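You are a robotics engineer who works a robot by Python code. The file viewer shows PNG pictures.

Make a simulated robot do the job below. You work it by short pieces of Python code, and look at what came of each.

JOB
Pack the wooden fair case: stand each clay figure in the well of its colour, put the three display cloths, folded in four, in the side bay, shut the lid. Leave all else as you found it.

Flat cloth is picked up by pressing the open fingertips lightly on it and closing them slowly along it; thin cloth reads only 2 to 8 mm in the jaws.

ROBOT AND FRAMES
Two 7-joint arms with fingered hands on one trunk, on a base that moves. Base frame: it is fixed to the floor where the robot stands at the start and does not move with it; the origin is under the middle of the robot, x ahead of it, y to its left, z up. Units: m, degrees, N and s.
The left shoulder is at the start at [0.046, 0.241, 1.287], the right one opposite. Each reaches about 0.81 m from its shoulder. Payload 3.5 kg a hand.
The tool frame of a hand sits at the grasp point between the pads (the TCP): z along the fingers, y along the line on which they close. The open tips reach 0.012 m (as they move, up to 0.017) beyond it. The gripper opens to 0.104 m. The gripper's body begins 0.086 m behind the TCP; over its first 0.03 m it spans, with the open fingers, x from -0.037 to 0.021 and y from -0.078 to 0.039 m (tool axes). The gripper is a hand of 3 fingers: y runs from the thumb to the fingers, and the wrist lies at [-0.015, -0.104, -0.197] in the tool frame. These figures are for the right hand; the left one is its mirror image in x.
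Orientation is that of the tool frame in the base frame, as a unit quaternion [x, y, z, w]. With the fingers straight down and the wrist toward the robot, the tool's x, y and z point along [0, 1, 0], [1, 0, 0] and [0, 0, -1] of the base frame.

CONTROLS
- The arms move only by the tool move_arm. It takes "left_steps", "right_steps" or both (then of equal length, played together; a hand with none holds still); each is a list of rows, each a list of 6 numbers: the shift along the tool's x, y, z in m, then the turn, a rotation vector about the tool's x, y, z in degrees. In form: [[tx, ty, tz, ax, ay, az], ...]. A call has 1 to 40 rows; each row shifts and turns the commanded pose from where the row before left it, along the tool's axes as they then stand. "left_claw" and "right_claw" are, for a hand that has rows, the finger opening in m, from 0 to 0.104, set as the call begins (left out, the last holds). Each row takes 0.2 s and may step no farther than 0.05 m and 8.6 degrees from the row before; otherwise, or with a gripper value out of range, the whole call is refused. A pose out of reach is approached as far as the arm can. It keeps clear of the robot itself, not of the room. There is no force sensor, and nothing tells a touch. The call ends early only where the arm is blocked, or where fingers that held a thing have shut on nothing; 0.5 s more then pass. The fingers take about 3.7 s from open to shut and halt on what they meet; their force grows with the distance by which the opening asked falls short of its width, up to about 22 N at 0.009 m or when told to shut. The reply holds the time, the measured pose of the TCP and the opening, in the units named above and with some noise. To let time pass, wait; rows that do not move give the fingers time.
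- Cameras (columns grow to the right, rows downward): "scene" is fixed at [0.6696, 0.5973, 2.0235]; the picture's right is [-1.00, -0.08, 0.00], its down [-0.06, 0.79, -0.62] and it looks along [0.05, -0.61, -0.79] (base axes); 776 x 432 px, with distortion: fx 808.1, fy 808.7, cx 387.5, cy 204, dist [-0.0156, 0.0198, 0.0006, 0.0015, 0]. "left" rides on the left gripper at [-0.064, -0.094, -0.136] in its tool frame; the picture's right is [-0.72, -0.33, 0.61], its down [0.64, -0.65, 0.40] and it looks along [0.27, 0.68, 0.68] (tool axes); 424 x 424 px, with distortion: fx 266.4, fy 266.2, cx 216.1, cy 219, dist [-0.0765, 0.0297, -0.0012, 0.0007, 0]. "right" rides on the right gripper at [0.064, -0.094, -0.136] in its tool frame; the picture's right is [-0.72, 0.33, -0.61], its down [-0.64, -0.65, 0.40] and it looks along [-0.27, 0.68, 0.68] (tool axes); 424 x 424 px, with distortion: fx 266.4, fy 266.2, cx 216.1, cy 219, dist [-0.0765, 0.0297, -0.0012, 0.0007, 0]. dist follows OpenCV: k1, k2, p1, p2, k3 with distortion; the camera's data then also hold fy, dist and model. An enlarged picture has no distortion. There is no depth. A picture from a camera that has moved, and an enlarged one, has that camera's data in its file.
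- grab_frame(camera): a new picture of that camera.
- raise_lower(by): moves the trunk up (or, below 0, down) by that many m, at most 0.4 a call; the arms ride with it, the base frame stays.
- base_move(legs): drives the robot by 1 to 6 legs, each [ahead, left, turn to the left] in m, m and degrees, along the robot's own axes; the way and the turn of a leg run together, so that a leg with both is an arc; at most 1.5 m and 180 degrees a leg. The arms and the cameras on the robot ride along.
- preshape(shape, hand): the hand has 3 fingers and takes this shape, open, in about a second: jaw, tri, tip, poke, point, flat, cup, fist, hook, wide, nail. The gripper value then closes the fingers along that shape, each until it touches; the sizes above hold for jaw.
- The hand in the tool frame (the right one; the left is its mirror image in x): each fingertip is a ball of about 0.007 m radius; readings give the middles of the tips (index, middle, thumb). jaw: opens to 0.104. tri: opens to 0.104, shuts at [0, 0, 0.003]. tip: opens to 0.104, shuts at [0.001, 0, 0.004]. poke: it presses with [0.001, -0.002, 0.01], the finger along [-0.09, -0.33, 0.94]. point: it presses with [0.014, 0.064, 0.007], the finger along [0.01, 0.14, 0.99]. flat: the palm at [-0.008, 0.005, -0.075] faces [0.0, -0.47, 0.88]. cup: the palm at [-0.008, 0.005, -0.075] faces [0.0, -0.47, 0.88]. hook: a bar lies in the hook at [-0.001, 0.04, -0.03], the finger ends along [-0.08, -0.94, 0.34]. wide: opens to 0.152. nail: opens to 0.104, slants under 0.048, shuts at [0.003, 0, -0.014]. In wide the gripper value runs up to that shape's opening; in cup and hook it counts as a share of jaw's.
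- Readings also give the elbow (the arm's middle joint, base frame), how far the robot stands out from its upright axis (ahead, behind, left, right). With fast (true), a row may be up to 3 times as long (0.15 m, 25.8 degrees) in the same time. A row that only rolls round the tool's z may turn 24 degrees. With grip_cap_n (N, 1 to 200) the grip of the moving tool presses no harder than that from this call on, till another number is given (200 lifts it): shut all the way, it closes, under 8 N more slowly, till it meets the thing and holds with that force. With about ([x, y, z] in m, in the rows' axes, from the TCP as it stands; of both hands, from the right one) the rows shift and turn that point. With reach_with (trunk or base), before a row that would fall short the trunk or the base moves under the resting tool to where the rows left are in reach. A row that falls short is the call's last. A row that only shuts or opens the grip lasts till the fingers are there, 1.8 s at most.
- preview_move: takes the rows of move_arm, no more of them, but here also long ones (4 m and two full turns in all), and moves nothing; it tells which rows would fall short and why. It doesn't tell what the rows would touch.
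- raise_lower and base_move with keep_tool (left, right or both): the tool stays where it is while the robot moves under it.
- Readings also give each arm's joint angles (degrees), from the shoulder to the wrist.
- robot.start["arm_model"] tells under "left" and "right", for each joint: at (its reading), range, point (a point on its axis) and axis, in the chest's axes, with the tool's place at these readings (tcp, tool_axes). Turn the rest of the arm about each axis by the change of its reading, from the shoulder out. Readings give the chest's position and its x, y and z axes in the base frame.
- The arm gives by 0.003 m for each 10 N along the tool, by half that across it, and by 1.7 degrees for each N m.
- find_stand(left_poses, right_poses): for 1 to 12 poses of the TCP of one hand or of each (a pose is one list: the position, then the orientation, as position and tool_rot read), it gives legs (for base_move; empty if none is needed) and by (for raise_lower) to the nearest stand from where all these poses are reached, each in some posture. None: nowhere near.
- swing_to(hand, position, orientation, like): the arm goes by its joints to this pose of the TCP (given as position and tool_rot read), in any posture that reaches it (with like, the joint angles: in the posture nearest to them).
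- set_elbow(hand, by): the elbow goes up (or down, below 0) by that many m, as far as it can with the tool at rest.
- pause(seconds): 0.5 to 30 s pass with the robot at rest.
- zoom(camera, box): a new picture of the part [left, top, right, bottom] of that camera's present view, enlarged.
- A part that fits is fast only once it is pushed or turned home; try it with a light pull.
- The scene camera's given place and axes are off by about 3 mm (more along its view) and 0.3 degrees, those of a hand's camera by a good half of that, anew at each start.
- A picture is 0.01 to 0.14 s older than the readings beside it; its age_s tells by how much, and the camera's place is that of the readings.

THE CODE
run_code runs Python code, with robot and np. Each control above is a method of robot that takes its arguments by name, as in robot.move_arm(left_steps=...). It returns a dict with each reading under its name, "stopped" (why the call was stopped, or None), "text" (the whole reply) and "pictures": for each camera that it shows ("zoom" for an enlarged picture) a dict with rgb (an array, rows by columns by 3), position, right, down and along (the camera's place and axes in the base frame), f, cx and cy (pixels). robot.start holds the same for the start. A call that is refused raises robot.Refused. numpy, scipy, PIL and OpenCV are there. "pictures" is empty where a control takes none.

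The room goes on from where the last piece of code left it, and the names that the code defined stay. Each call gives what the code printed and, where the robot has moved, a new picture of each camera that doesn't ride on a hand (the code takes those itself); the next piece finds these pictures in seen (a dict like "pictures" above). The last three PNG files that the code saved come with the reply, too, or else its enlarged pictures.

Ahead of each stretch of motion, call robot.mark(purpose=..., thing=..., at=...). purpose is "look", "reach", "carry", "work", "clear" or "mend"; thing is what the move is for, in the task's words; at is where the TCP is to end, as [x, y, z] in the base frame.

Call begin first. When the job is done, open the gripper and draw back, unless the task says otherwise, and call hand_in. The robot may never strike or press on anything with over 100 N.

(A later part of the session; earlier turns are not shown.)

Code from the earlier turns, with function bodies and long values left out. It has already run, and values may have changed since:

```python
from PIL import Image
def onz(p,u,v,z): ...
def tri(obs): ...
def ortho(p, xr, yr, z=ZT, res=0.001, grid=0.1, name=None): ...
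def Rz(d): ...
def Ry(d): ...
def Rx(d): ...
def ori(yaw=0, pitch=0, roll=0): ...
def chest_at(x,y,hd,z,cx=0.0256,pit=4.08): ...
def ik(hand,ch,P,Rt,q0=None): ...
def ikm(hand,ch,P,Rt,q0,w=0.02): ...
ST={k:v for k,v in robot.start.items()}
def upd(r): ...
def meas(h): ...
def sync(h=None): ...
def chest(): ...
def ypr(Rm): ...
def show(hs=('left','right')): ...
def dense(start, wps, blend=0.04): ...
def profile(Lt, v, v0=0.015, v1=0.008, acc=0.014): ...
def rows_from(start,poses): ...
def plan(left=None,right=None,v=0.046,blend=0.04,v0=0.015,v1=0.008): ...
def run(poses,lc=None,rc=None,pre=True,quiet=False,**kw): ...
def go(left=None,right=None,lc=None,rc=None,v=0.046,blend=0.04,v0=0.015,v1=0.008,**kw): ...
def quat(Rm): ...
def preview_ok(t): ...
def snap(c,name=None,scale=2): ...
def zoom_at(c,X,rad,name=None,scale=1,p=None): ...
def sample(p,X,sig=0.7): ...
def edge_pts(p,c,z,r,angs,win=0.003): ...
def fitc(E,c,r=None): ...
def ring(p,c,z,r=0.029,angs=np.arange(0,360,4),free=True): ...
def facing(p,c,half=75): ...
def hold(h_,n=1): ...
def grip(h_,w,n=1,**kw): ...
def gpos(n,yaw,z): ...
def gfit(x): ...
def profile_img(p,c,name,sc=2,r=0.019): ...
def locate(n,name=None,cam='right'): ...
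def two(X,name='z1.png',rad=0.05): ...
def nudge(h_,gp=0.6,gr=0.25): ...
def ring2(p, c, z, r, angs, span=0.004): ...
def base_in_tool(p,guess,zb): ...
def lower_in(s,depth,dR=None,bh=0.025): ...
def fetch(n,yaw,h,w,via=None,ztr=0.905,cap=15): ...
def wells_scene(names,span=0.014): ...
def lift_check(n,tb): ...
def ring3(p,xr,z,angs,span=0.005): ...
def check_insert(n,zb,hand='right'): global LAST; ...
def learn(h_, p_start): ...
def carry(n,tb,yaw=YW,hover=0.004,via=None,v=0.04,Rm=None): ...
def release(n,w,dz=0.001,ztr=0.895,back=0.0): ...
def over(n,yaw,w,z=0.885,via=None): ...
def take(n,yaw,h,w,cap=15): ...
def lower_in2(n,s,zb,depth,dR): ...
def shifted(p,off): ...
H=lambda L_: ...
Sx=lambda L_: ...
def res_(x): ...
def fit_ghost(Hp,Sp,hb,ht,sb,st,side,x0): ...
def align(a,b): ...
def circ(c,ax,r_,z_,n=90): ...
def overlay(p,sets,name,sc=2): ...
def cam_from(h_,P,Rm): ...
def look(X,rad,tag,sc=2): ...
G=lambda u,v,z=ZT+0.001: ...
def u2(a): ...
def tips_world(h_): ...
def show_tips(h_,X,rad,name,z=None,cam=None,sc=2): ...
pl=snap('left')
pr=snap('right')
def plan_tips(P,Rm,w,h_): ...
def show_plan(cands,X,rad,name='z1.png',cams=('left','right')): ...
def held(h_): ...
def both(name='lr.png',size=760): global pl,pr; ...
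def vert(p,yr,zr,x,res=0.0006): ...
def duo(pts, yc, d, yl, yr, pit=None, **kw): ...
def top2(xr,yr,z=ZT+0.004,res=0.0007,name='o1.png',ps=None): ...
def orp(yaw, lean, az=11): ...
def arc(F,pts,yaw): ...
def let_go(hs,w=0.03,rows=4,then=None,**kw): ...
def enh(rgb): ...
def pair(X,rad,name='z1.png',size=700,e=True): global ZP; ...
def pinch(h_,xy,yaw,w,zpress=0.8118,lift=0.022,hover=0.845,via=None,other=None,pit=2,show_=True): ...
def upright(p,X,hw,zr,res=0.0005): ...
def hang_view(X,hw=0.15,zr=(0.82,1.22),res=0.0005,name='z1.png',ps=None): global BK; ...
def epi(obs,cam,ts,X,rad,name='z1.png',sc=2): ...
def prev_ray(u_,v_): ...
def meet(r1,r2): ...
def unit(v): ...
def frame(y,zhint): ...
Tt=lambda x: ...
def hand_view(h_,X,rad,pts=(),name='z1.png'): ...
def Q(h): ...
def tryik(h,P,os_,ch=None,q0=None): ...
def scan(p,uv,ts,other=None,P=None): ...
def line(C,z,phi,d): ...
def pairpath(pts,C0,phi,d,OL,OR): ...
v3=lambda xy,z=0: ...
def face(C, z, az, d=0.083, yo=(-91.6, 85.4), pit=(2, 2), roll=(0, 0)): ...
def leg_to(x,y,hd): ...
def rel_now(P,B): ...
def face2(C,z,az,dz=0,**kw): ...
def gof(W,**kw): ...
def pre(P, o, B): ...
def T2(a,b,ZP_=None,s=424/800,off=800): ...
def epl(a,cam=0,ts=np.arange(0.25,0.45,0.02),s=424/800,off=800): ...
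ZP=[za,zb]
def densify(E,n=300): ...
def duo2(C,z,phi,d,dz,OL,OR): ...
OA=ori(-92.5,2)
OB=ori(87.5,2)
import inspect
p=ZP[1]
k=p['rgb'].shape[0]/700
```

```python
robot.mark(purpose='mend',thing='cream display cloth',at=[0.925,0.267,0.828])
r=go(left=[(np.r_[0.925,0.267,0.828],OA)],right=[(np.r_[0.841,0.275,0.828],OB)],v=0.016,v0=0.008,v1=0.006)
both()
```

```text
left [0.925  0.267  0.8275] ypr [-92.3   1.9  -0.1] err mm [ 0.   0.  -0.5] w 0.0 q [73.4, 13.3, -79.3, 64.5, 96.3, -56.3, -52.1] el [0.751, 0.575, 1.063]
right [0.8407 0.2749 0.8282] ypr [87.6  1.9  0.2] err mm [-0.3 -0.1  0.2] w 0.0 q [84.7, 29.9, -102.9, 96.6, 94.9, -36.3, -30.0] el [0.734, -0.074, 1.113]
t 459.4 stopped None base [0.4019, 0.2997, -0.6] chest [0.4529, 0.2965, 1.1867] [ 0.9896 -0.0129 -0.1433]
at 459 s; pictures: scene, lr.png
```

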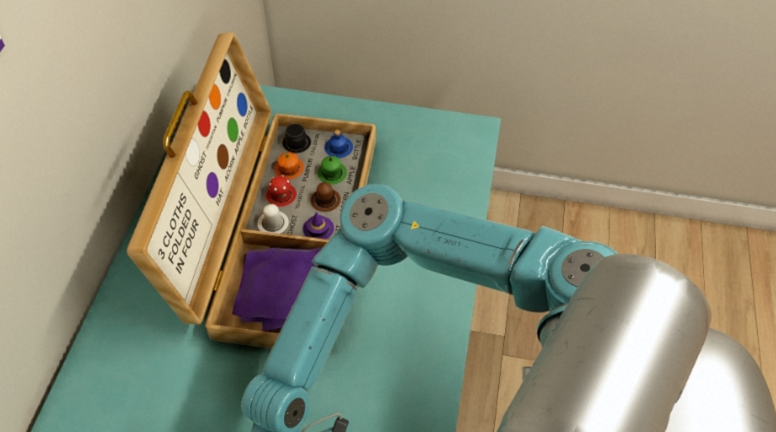

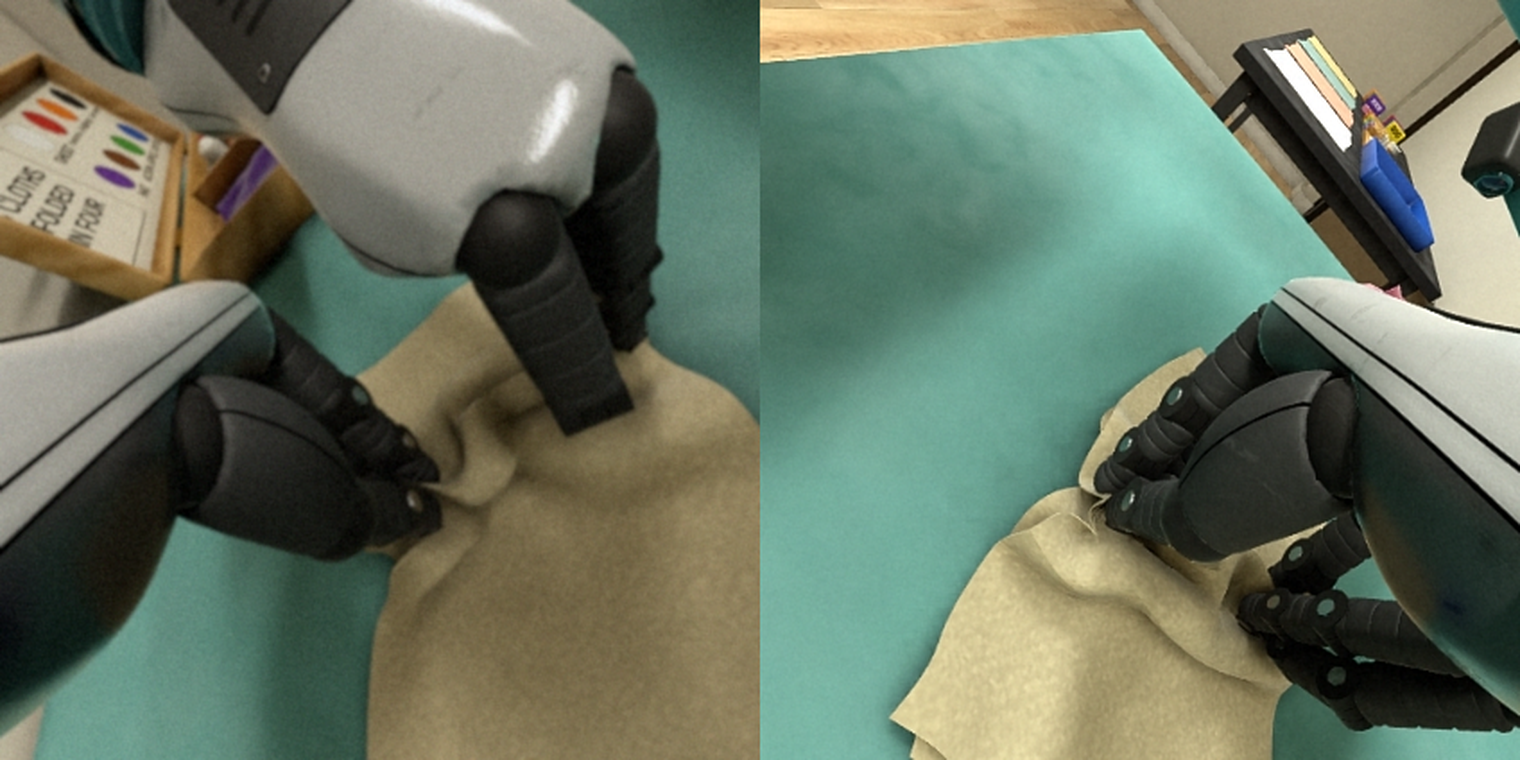

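```python
robot.mark(purpose='mend',thing='cream display cloth',at=[0.92,0.37,0.90])
r=let_go(['left','right'],w=0.045,rows=5,then=dict(
  left=[(np.r_[0.925,0.267,0.865],OA),(np.r_[0.925,0.32,0.90],ori(-55,2)),(np.r_[0.915,0.37,0.90],ori(-10,2))],
  right=[(np.r_[0.841,0.275,0.865],OB),(np.r_[0.865,0.215,0.90],ori(52,2)),(np.r_[0.915,0.175,0.90],ori(10,2))]))
both()
top2((0.76,1.02),(0.10,0.44))
```

```text
left [0.9153 0.3703 0.9001] ypr [-9.7  2.3 -0.1] err mm [0.3 0.3 0.1] w 0.0448 q [74.5, 32.5, -80.3, 113.0, 33.6, -80.5, 70.8] el [0.726, 0.672, 1.081]
right [0.9151 0.1749 0.9006] ypr [10.   1.9  0.1] err mm [ 0.1 -0.1  0.6] w 0.0434 q [87.5, 40.0, -95.0, 115.0, 39.7, -69.0, 75.1] el [0.712, -0.119, 1.135]
t 464.4 stopped None base [0.4019, 0.2997, -0.6] chest [0.4527, 0.2966, 1.1873] [ 0.9897 -0.0129 -0.1429]
at 464 s; pictures: scene, lr.png, o1.png
```

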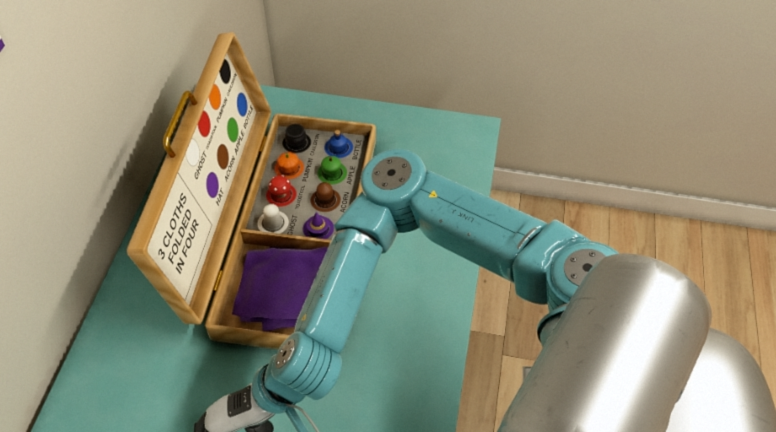

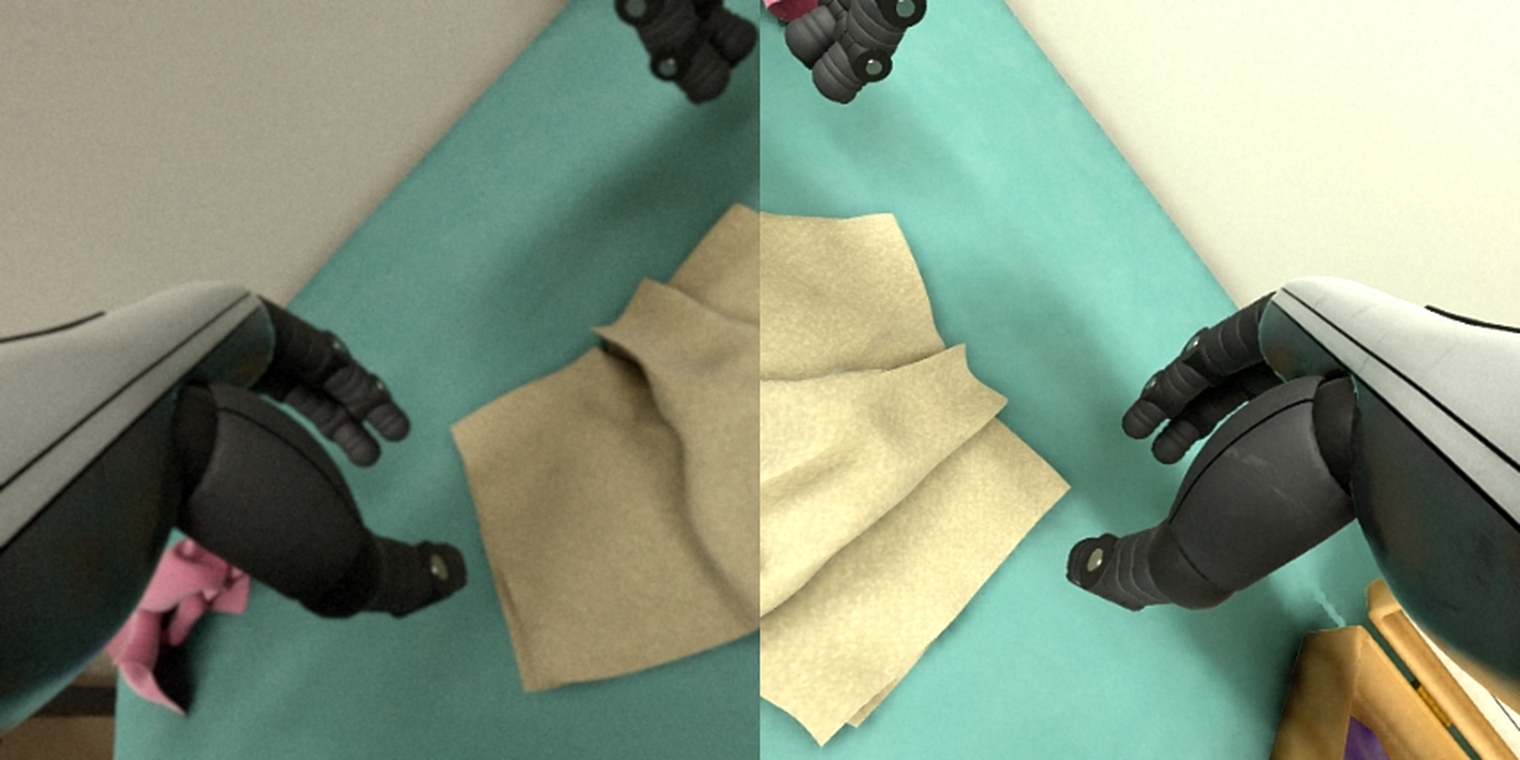

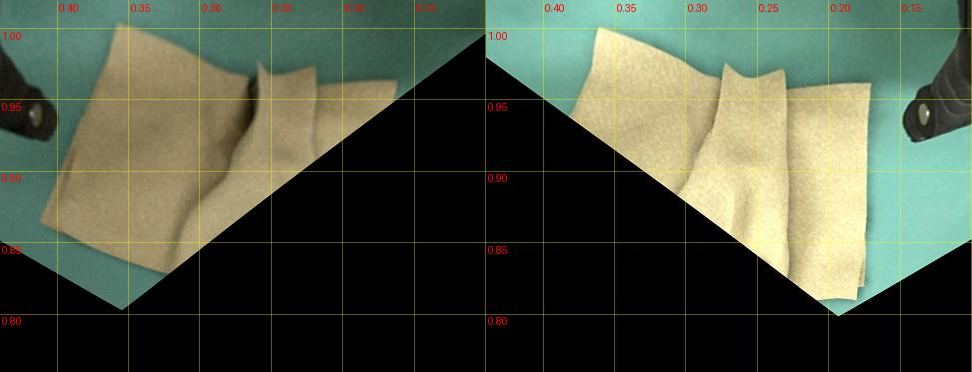

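```python
k=424/760
EL=tri([(pl,452*k,428*k),(pr,(892-760)*k,213*k)]); ER=tri([(pl,740*k,204*k),(pr,(1070-760)*k,487*k)])
print(EL,ER)
print(onz(pl,452*k,428*k,0.803),onz(pr,(1070-760)*k,487*k,0.803),onz(pl,526*k,692*k,0.803),onz(pr,(822-760)*k,746*k,0.803),onz(pr,(858-760)*k,727*k,0.801))
print(ST['left_fingertips'],ST['right_fingertips'])
pair(np.array([0.96,0.27,0.805]),0.12)
```

```text
(array([0.9944, 0.3559, 0.8103]), [0.0, 0.0]) (array([0.9497, 0.1745, 0.8189]), [0.0004, 0.0004])
[1.0006 0.3569 0.803 ] [0.961 0.171 0.803] [0.864  0.4115 0.803 ] [0.8104 0.1808 0.803 ] [0.8205 0.1749 0.801 ]
[[-0.006, 0.0301, 0.0039], [0.0108, 0.0292, 0.0044], [0.0002, -0.0311, 0.0031]] [[0.0051, 0.03, 0.0041], [-0.0112, 0.0303, 0.004], [-0.0001, -0.0309, 0.0033]]
at 464 s; pictures: z1.png
```

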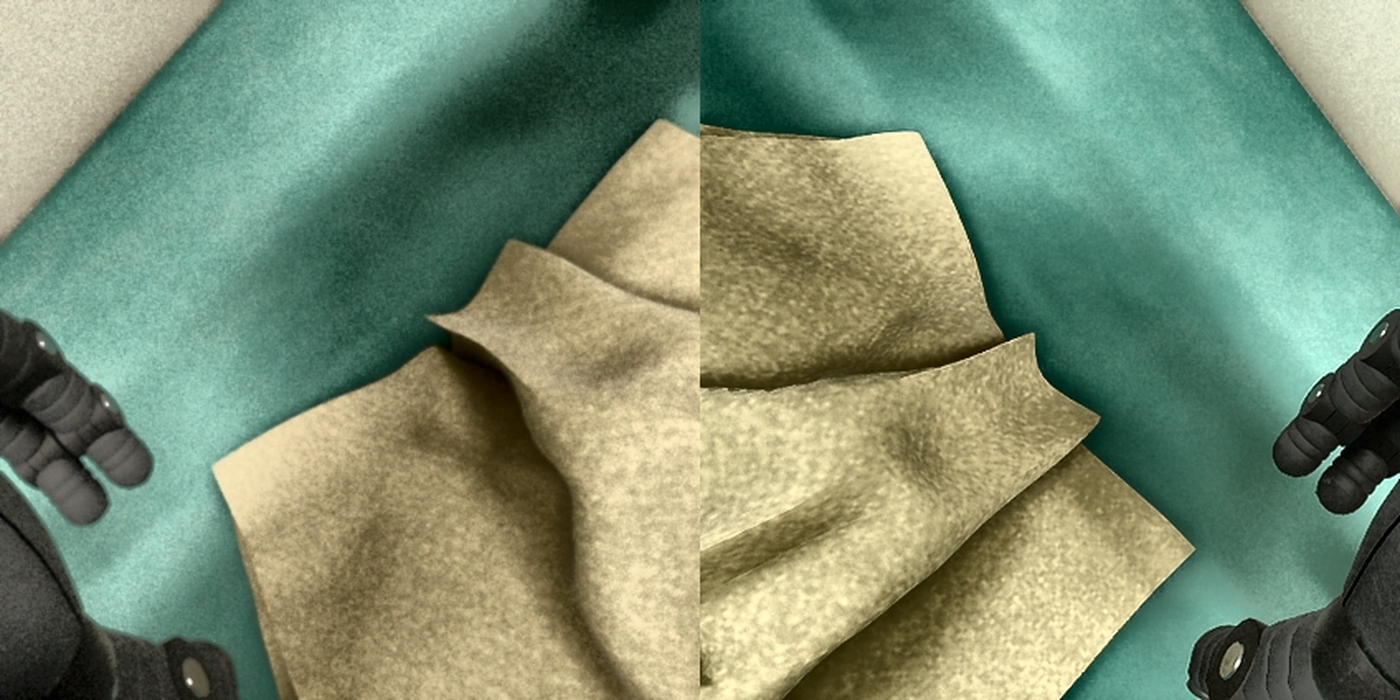

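```python
OLs=ori(-15,8); ORs=ori(15,8); TH=np.array([0,-0.031,0.0032])
def th(P,o): return (np.array(P)-o@TH,o)
for h_,P,o in (('left',[0.974,0.347,0.809],OLs),('left',[0.976,0.395,0.809],OLs),('right',[0.937,0.19,0.809],ORs)):
    tryik(h_,th(P,o)[0],[o])
robot.mark(purpose='mend',thing='cream display cloth',at=th([0.974,0.347,0.809],OLs)[0].round(3).tolist())
r=go(left=[th([0.972,0.348,0.865],OLs),th([0.974,0.347,0.84],OLs)],right=[th([0.935,0.189,0.865],ORs),th([0.937,0.19,0.84],ORs)],v=0.03)
nudge('left');nudge('right')
r=go(left=[th([0.974,0.347,0.8088],OLs)],right=[th([0.937,0.19,0.8088],ORs)],v=0.012,v0=0.008,v1=0.004)
print(tips_world('left'),tips_world('right'))
both()
```

```text
l [1.003 0.339 0.816] [-15.   8.   0.] [ 70.  22. -85.  84.  25. -55.  64.] e 0.0 m 45 el [0.73 0.62 1.05]
l [1.005 0.387 0.816] [-15.   8.   0.] [ 70.  29. -84.  87.  27. -52.  61.] e 0.0 m 52 el [0.72 0.66 1.05]
r [0.966 0.198 0.816] [15.  8.  0.] [ 78.  32. -98.  97.  24. -52.  75.] e 0.0 m 47 el [ 0.72 -0.08  1.09]
left [1.0034 0.3401 0.8469] ypr [-14.8   7.9  -0.3] err mm [ 0.2  0.9 -0.6] w 0.0448 q [72.1, 23.4, -82.5, 87.6, 27.7, -59.2, 61.8] el [0.737, 0.627, 1.06]
right [0.9663 0.1983 0.848 ] ypr [15.   8.1  0.2] err mm [0.1 0.5 0.5] w 0.0434 q [81.1, 33.8, -97.2, 100.5, 28.4, -55.2, 73.1] el [0.721, -0.091, 1.102]
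t 466.1 stopped None base [0.4019, 0.2997, -0.6] chest [0.453, 0.2966, 1.1863] [ 0.9896 -0.0129 -0.1436]
left [1.0035 0.339  0.8175] ypr [-14.8   7.9  -0.3] err mm [ 0.3 -0.2  1.2] w 0.0448 q [70.0, 22.0, -84.5, 83.6, 25.1, -55.3, 63.5] el [0.734, 0.62, 1.05]
right [0.9662 0.1975 0.8176] ypr [14.9  8.   0.1] err mm [-0.  -0.3  1.3] w 0.0434 q [78.0, 32.5, -98.6, 96.8, 24.6, -52.2, 74.9] el [0.719, -0.085, 1.087]
t 467.2 stopped None base [0.4019, 0.2997, -0.6] chest [0.4523, 0.2966, 1.1873] [ 0.9897 -0.0129 -0.1425]
[[1.0313 0.3254 0.8178]
 [1.0348 0.3419 0.8171]
 [0.9742 0.3469 0.8102]] [[0.9941 0.2102 0.8177]
 [0.9986 0.1945 0.8179]
 [0.9371 0.1897 0.81  ]]
at 467 s; pictures: scene, lr.png
```

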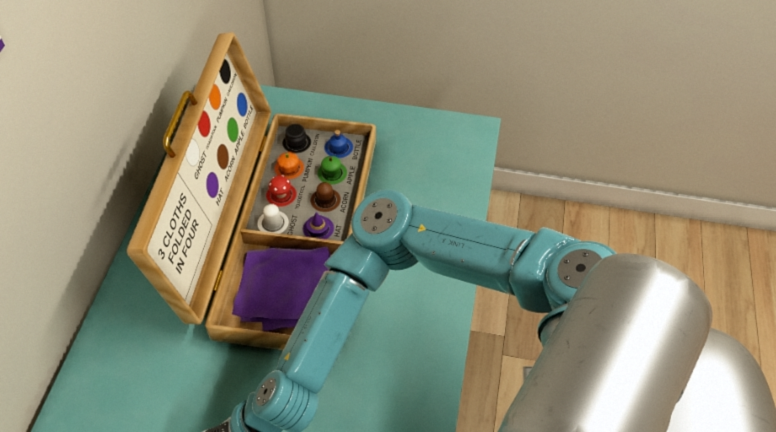

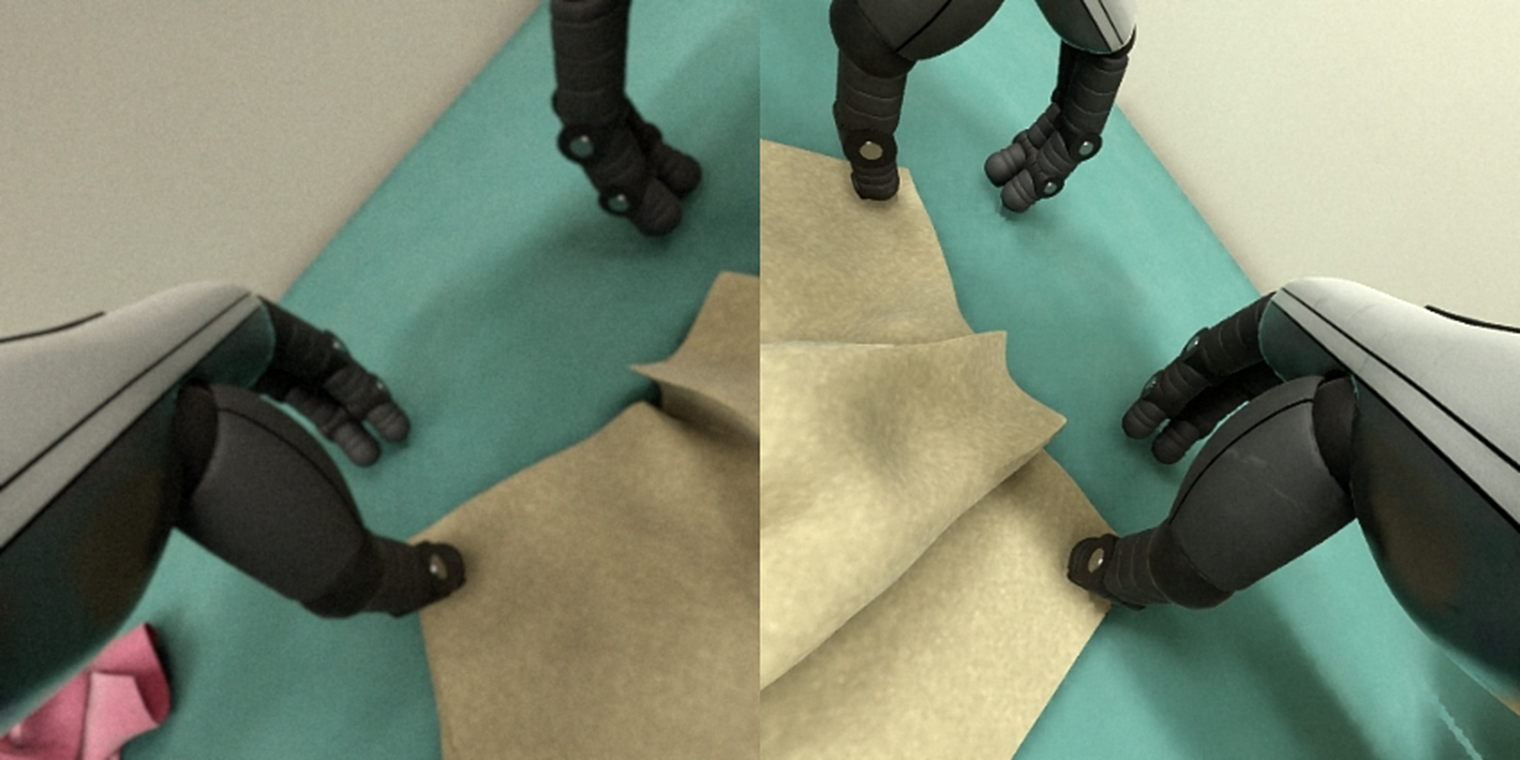

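```python
robot.mark(purpose='mend',thing='cream display cloth',at=th([0.976,0.394,0.809],OLs)[0].round(3).tolist())
r=go(left=[th([0.976,0.394,0.809],OLs)],right=[th([0.94,0.143,0.809],ORs)],v=0.008,v0=0.004,v1=0.004)
print(tips_world('left'),tips_world('right'))
both()
top2((0.76,1.02),(0.10,0.44))
```

```text
left [1.0046 0.3856 0.817 ] ypr [-14.8   7.9  -0.3] err mm [-0.6 -0.6  0.5] w 0.0462 q [69.4, 29.3, -83.5, 87.5, 26.9, -52.6, 60.7] el [0.722, 0.656, 1.052]
right [0.9695 0.15   0.8176] ypr [14.8  8.   0.1] err mm [ 0.3 -0.8  1.1] w 0.0446 q [79.3, 39.4, -99.8, 98.3, 26.0, -47.1, 72.5] el [0.703, -0.117, 1.097]
t 469.1 stopped None base [0.4019, 0.2997, -0.6] chest [0.4525, 0.2966, 1.1863] [ 0.9896 -0.0129 -0.1433]
[[1.0324 0.372  0.8173]
 [1.0359 0.3885 0.8166]
 [0.9756 0.3946 0.8097]] [[0.9975 0.1626 0.8177]
 [1.0019 0.147  0.8178]
 [0.9404 0.1422 0.81  ]]
at 469 s; pictures: scene, lr.png, o1.png
```

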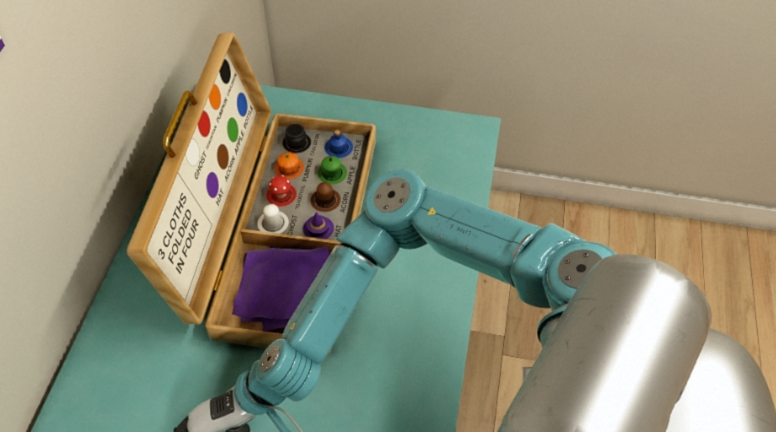

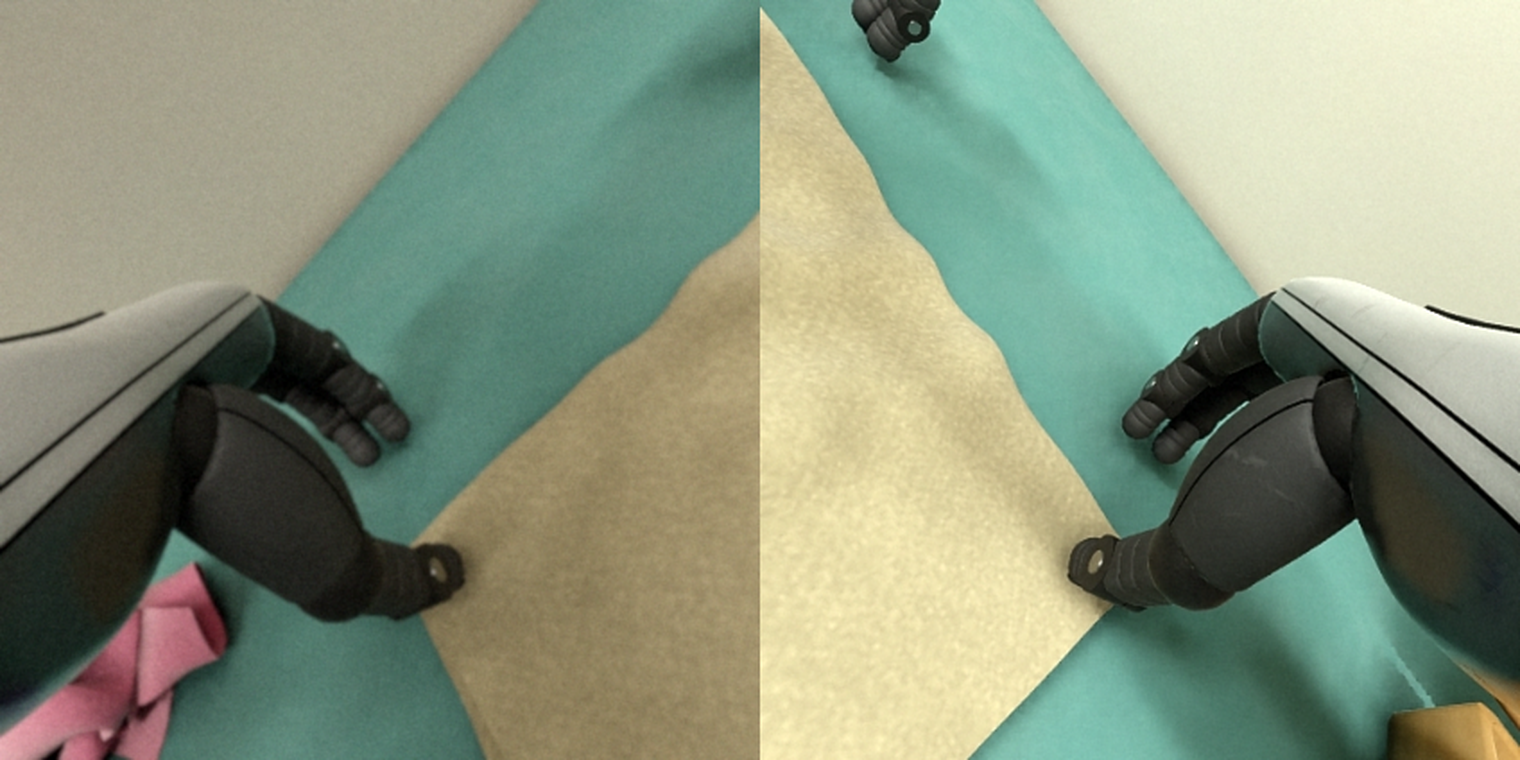

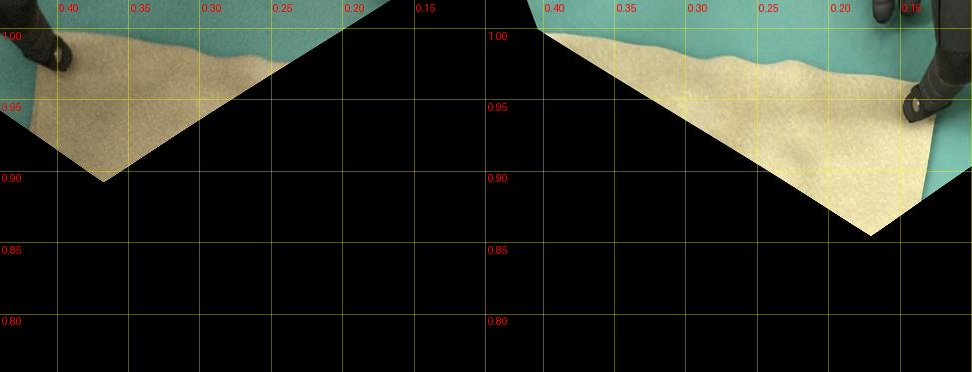

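```python
robot.mark(purpose='reach',thing='cream display cloth',at=[0.94,0.27,0.90])
OA=ori(-97.5,2); OB=ori(82.5,2)
r=go(left=[th([0.976,0.394,0.85],OLs),(np.r_[0.965,0.36,0.895],ori(-45,4)),(np.r_[0.945,0.30,0.895],ori(-85,2))],
     right=[th([0.94,0.143,0.85],ORs),(np.r_[0.89,0.18,0.895],ori(45,4)),(np.r_[0.835,0.25,0.895],ori(72,2))],lc=0.06,rc=0.06)
both()
top2((0.76,1.02),(0.10,0.44))
```

```text
left [0.9449 0.2999 0.8951] ypr [-84.8   1.9  -0.1] err mm [-0.1 -0.1  0.1] w 0.06 q [82.6, 21.1, -82.6, 73.5, 99.7, -55.5, -40.4] el [0.759, 0.615, 1.108]
right [0.8348 0.2496 0.895 ] ypr [72.1  2.1  0.1] err mm [-0.2 -0.4  0. ] w 0.0604 q [101.8, 36.8, -113.1, 113.2, 79.0, -30.7, 7.7] el [0.725, -0.107, 1.188]
t 472.2 stopped None base [0.4019, 0.2997, -0.6] chest [0.453, 0.2966, 1.1864] [ 0.9896 -0.0129 -0.1436]
at 472 s; pictures: scene, lr.png, o1.png
```

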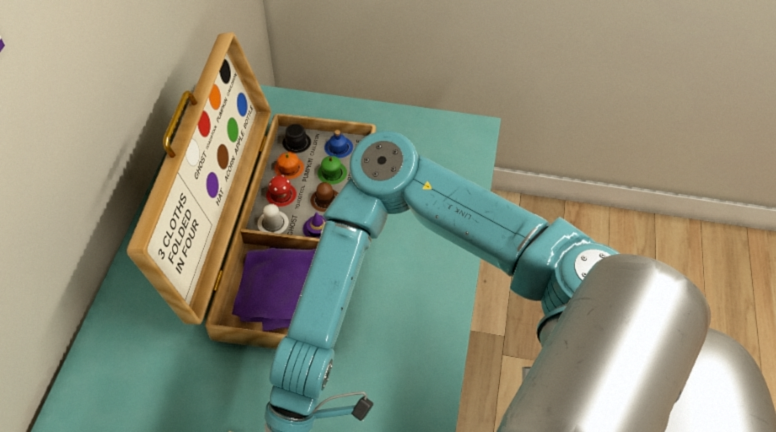

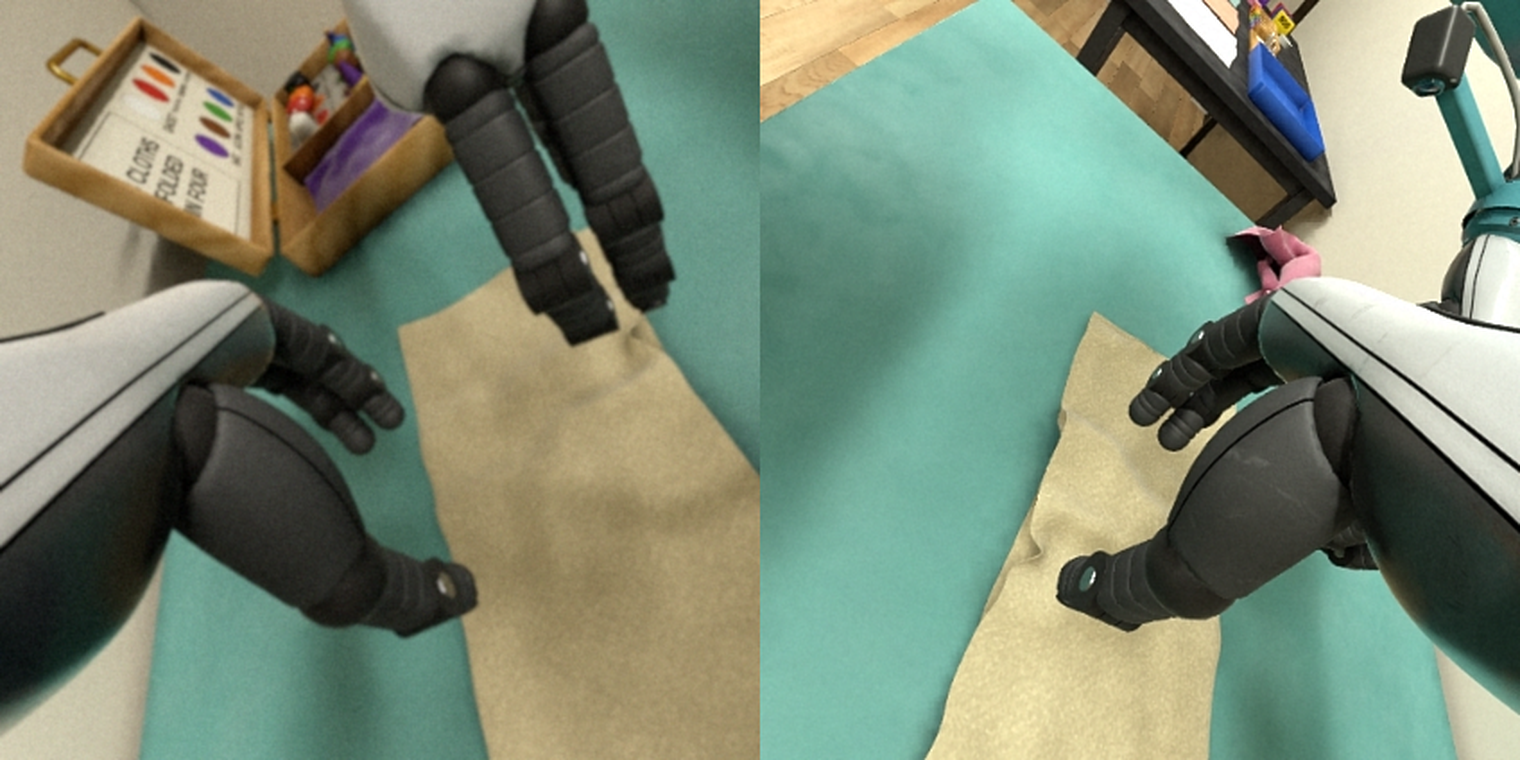

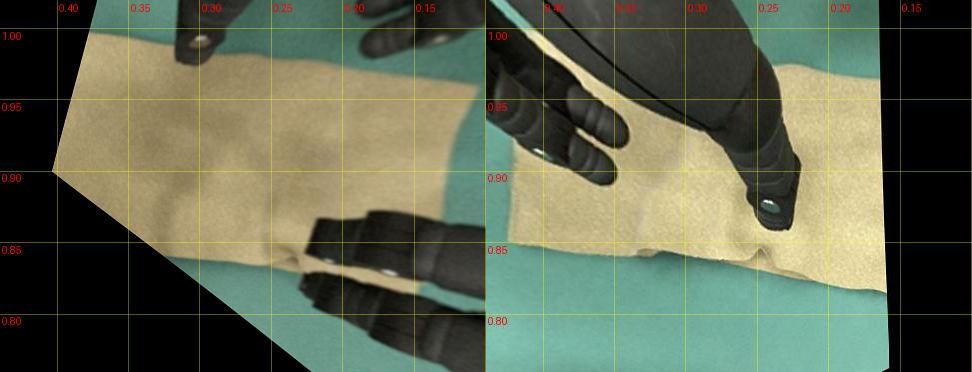

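```python
pair(np.array([0.84,0.28,0.803]),0.075)
z=zoom_at('right',np.array([0.84,0.28,0.803]),0.065)
Image.fromarray(enh(z['rgb'])).resize((900,900),Image.LANCZOS).save('z2.png')
ortho(z,(0.80,0.88),(0.21,0.35),z=0.802,res=0.00015,grid=0.01,name='z3.png')
```

```text
at 472 s; pictures: z1.png, z2.png, z3.png
```

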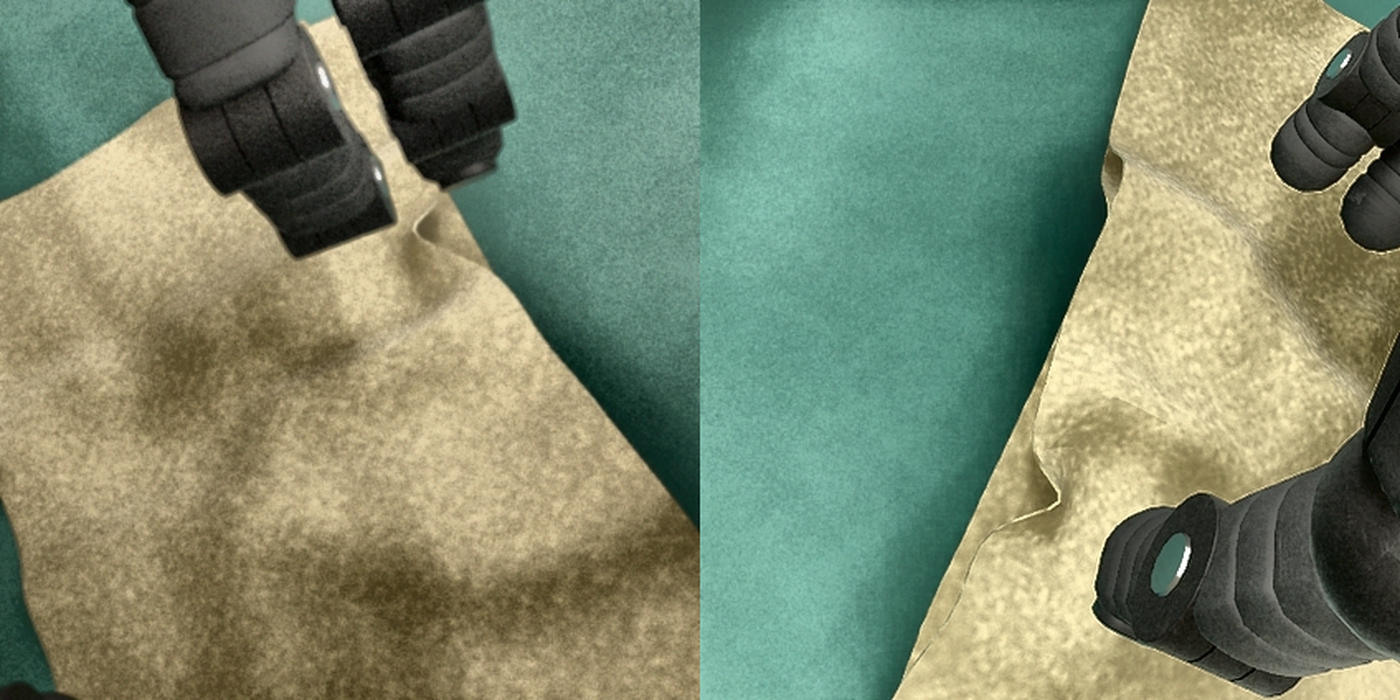

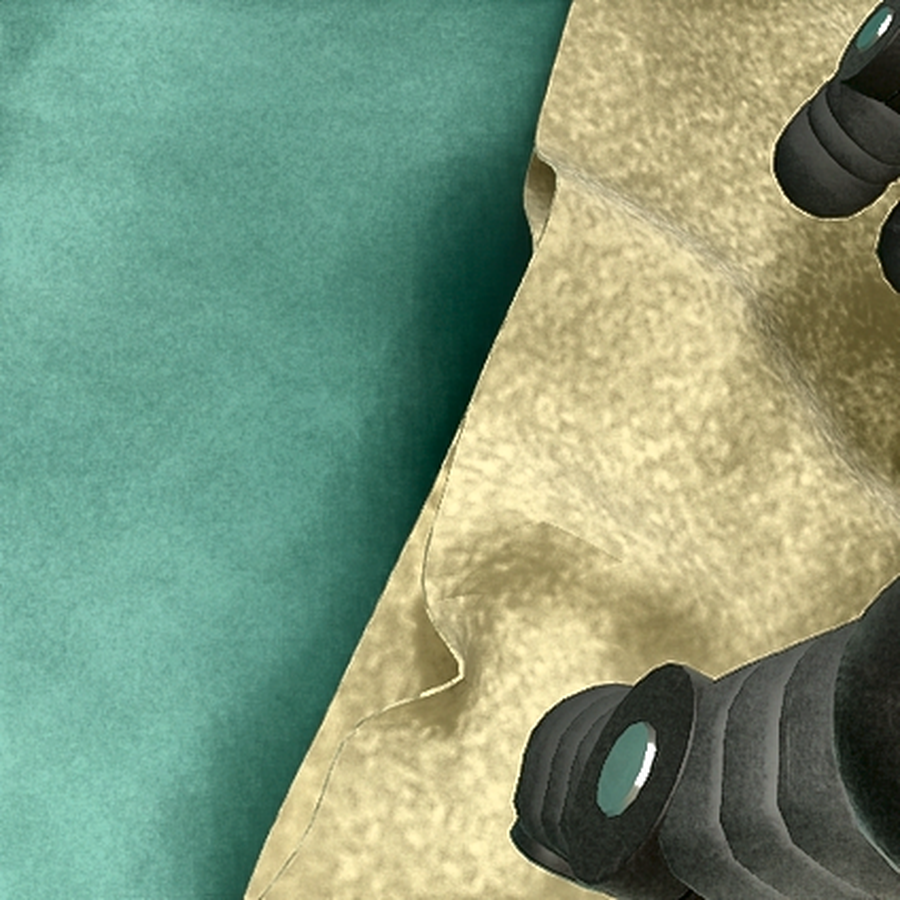

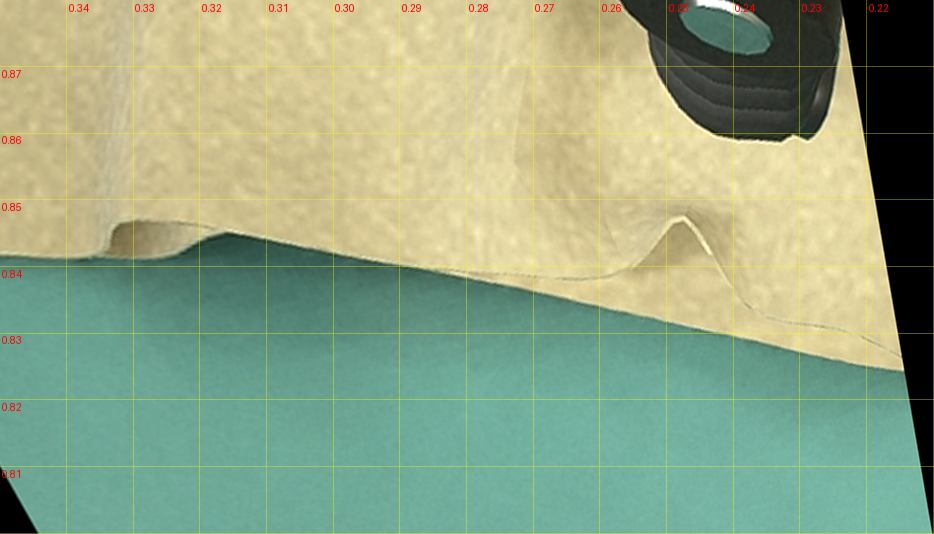

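```python
robot.mark(purpose='work',thing='cream display cloth',at=[0.963,0.262,0.8125])
r=go(left=[(np.r_[0.945,0.2645,0.85],OA)],right=[(np.r_[0.835,0.288,0.855],OB)],v=0.03,lc=0.056,rc=0.066)
nudge('left');nudge('right')
r=go(left=[(np.r_[0.945,0.2645,0.8126],OA)],v=0.014,v1=0.004)
r=go(left=[(np.r_[0.963,0.262,0.8126],OA)],v=0.005,v0=0.003,v1=0.003)
both()
z=zoom_at('right',np.array([0.84,0.28,0.803]),0.065)
Image.fromarray(enh(z['rgb'])).resize((900,900),Image.LANCZOS).save('z2.png')
ortho(z,(0.80,0.88),(0.21,0.35),z=0.802,res=0.00015,grid=0.01,name='z3.png')
```

```text
left [0.9451 0.2643 0.8501] ypr [-97.3   1.9   0.2] err mm [ 0.1 -0.2  0.1] w 0.0563 q [78.2, 8.8, -80.3, 54.3, 104.1, -61.6, -62.3] el [0.762, 0.551, 1.084]
right [0.8343 0.2883 0.8543] ypr [82.4  1.9  0.4] err mm [-0.7  0.3 -0.7] w 0.0659 q [95.2, 27.9, -112.1, 102.5, 90.4, -29.2, -12.4] el [0.746, -0.065, 1.158]
t 473.4 stopped None base [0.4019, 0.2997, -0.6] chest [0.453, 0.2966, 1.1864] [ 0.9895 -0.0129 -0.1436]
left [0.945  0.2638 0.8136] ypr [-97.3   1.9   0.2] err mm [ 0.  -0.7  1. ] w 0.0563 q [75.5, 6.2, -82.1, 48.1, 105.9, -59.1, -68.0] el [0.757, 0.538, 1.071]
t 474.5 stopped None base [0.4019, 0.2997, -0.6] chest [0.4526, 0.2966, 1.187] [ 0.9897 -0.0129 -0.1429]
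left [0.9631 0.2618 0.8134] ypr [-97.2   1.8   0.2] err mm [ 0.1 -0.2  0.8] w 0.0563 q [76.3, 0.3, -80.0, 35.3, 107.5, -62.4, -74.9] el [0.757, 0.507, 1.076]
t 475.9 stopped None base [0.4019, 0.2997, -0.6] chest [0.4525, 0.2966, 1.187] [ 0.9897 -0.0129 -0.1428]
at 476 s; pictures: scene, lr.png, z2.png, z3.png
```

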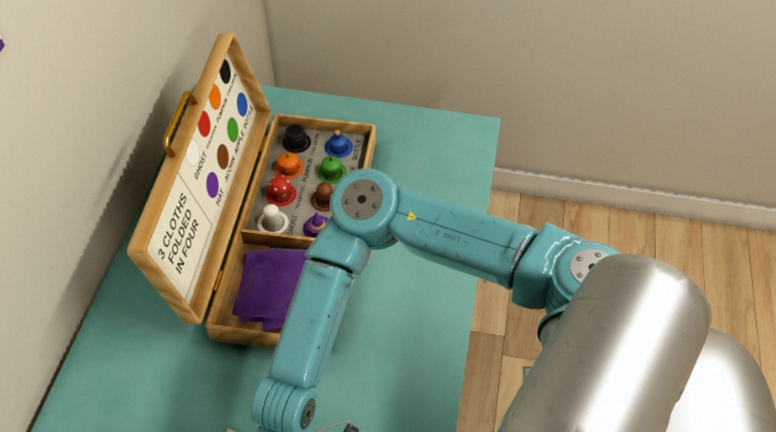

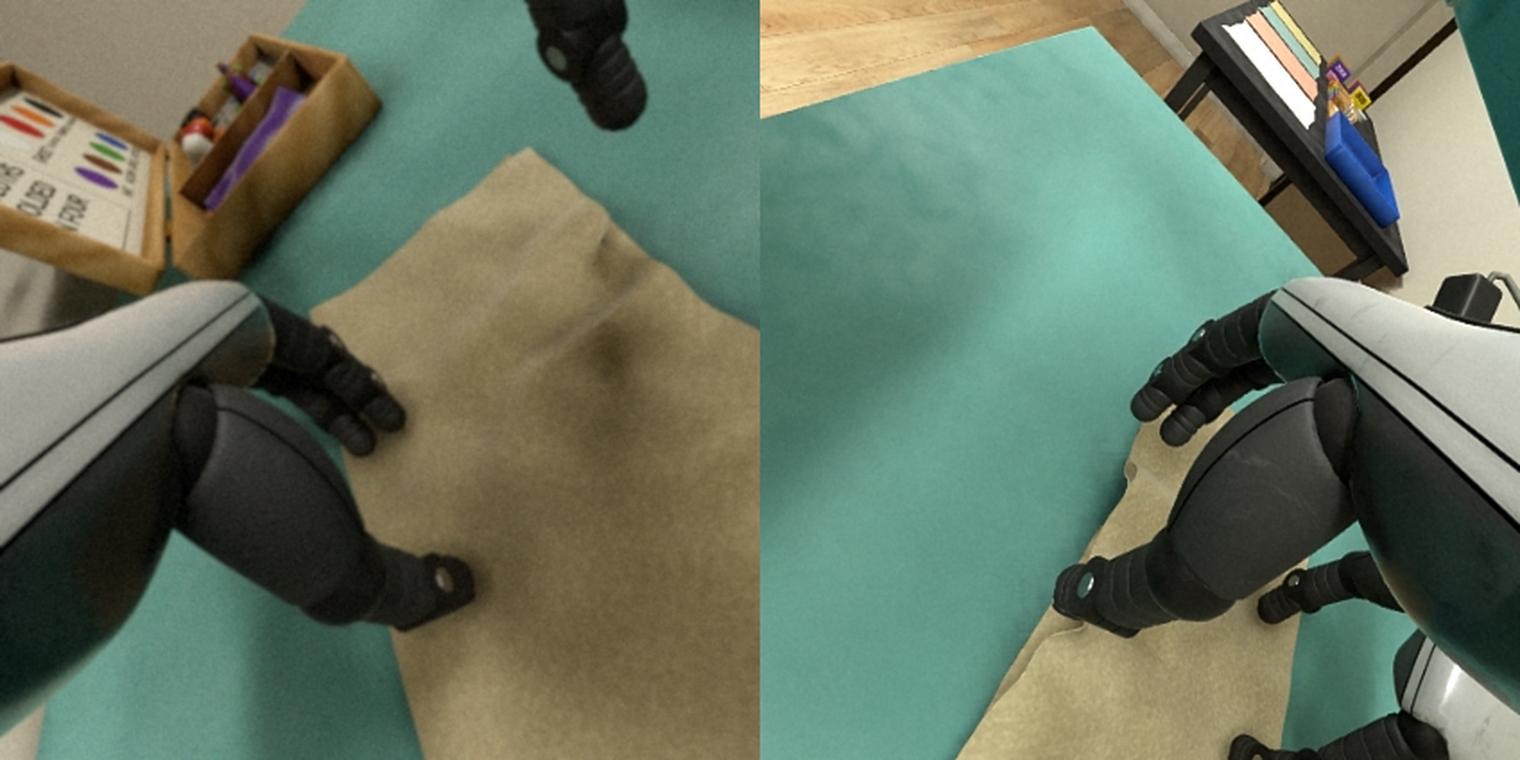

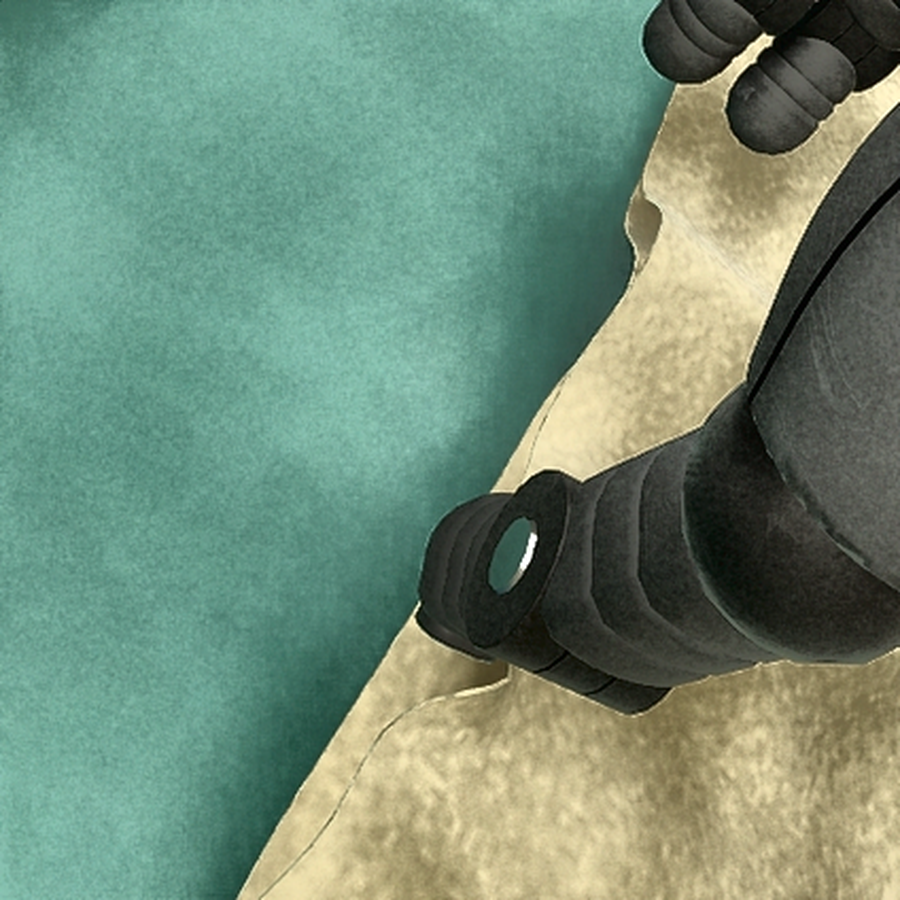

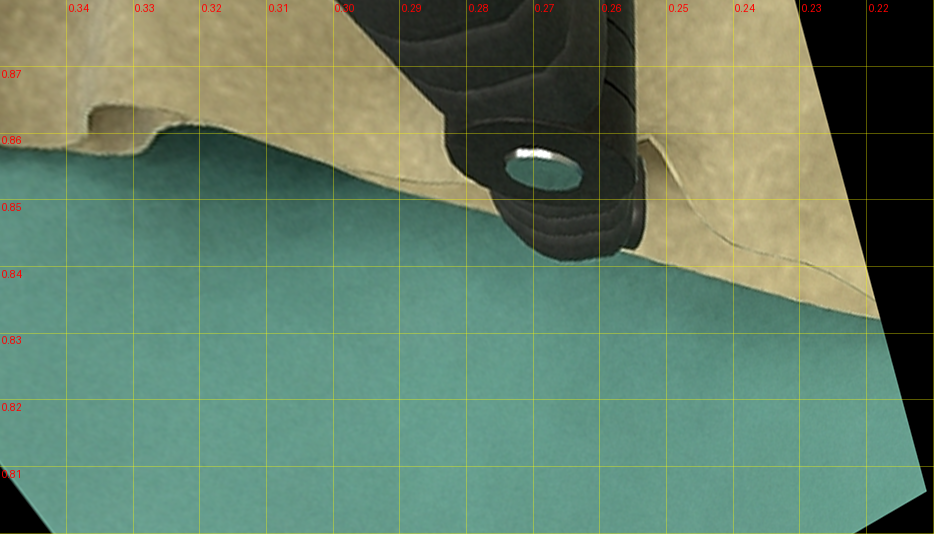

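```python
OB=ori(80.5,2); PB=np.array([0.863,0.293]); PA=np.array([0.963,0.262])
robot.mark(purpose='reach',thing='cream display cloth',at=[0.863,0.293,0.8126])
r=go(right=[(np.r_[PB,0.835],OB),(np.r_[PB,0.8127],OB)],v=0.014,v1=0.004,blend=0.02)
r=run(dict(left=hold('left'),right=hold('right')),lc=0,rc=0,pre=False,grip_cap_n=22)
print(held('left'),held('right'))
both()
pair(np.array([0.86,0.29,0.815]),0.06)
```

```text
right [0.8627 0.2928 0.8139] ypr [80.7  1.9  0.2] err mm [-0.3 -0.2  1.2] w 0.0658 q [89.1, 23.9, -111.6, 91.2, 94.7, -27.4, -21.0] el [0.749, -0.046, 1.129]
t 477.2 stopped None base [0.4019, 0.2997, -0.6] chest [0.4522, 0.2966, 1.1874] [ 0.9897 -0.0129 -0.1423]
left [0.9628 0.2616 0.8137] ypr [-97.3   2.1   0.2] err mm [-0.2 -0.4  1.1] w 0.0 q [76.2, 0.3, -79.8, 35.0, 107.6, -62.5, -75.2] el [0.757, 0.506, 1.076]
right [0.8638 0.2931 0.8148] ypr [80.7  2.  -0.1] err mm [0.8 0.1 2.1] w 0.0 q [89.2, 23.9, -111.6, 91.2, 94.5, -27.3, -20.9] el [0.749, -0.046, 1.129]
t 480.5 stopped None base [0.4019, 0.2997, -0.6] chest [0.4522, 0.2966, 1.1874] [ 0.9897 -0.0128 -0.1423]
12.2 9.6
at 481 s; pictures: scene, lr.png, z1.png
```

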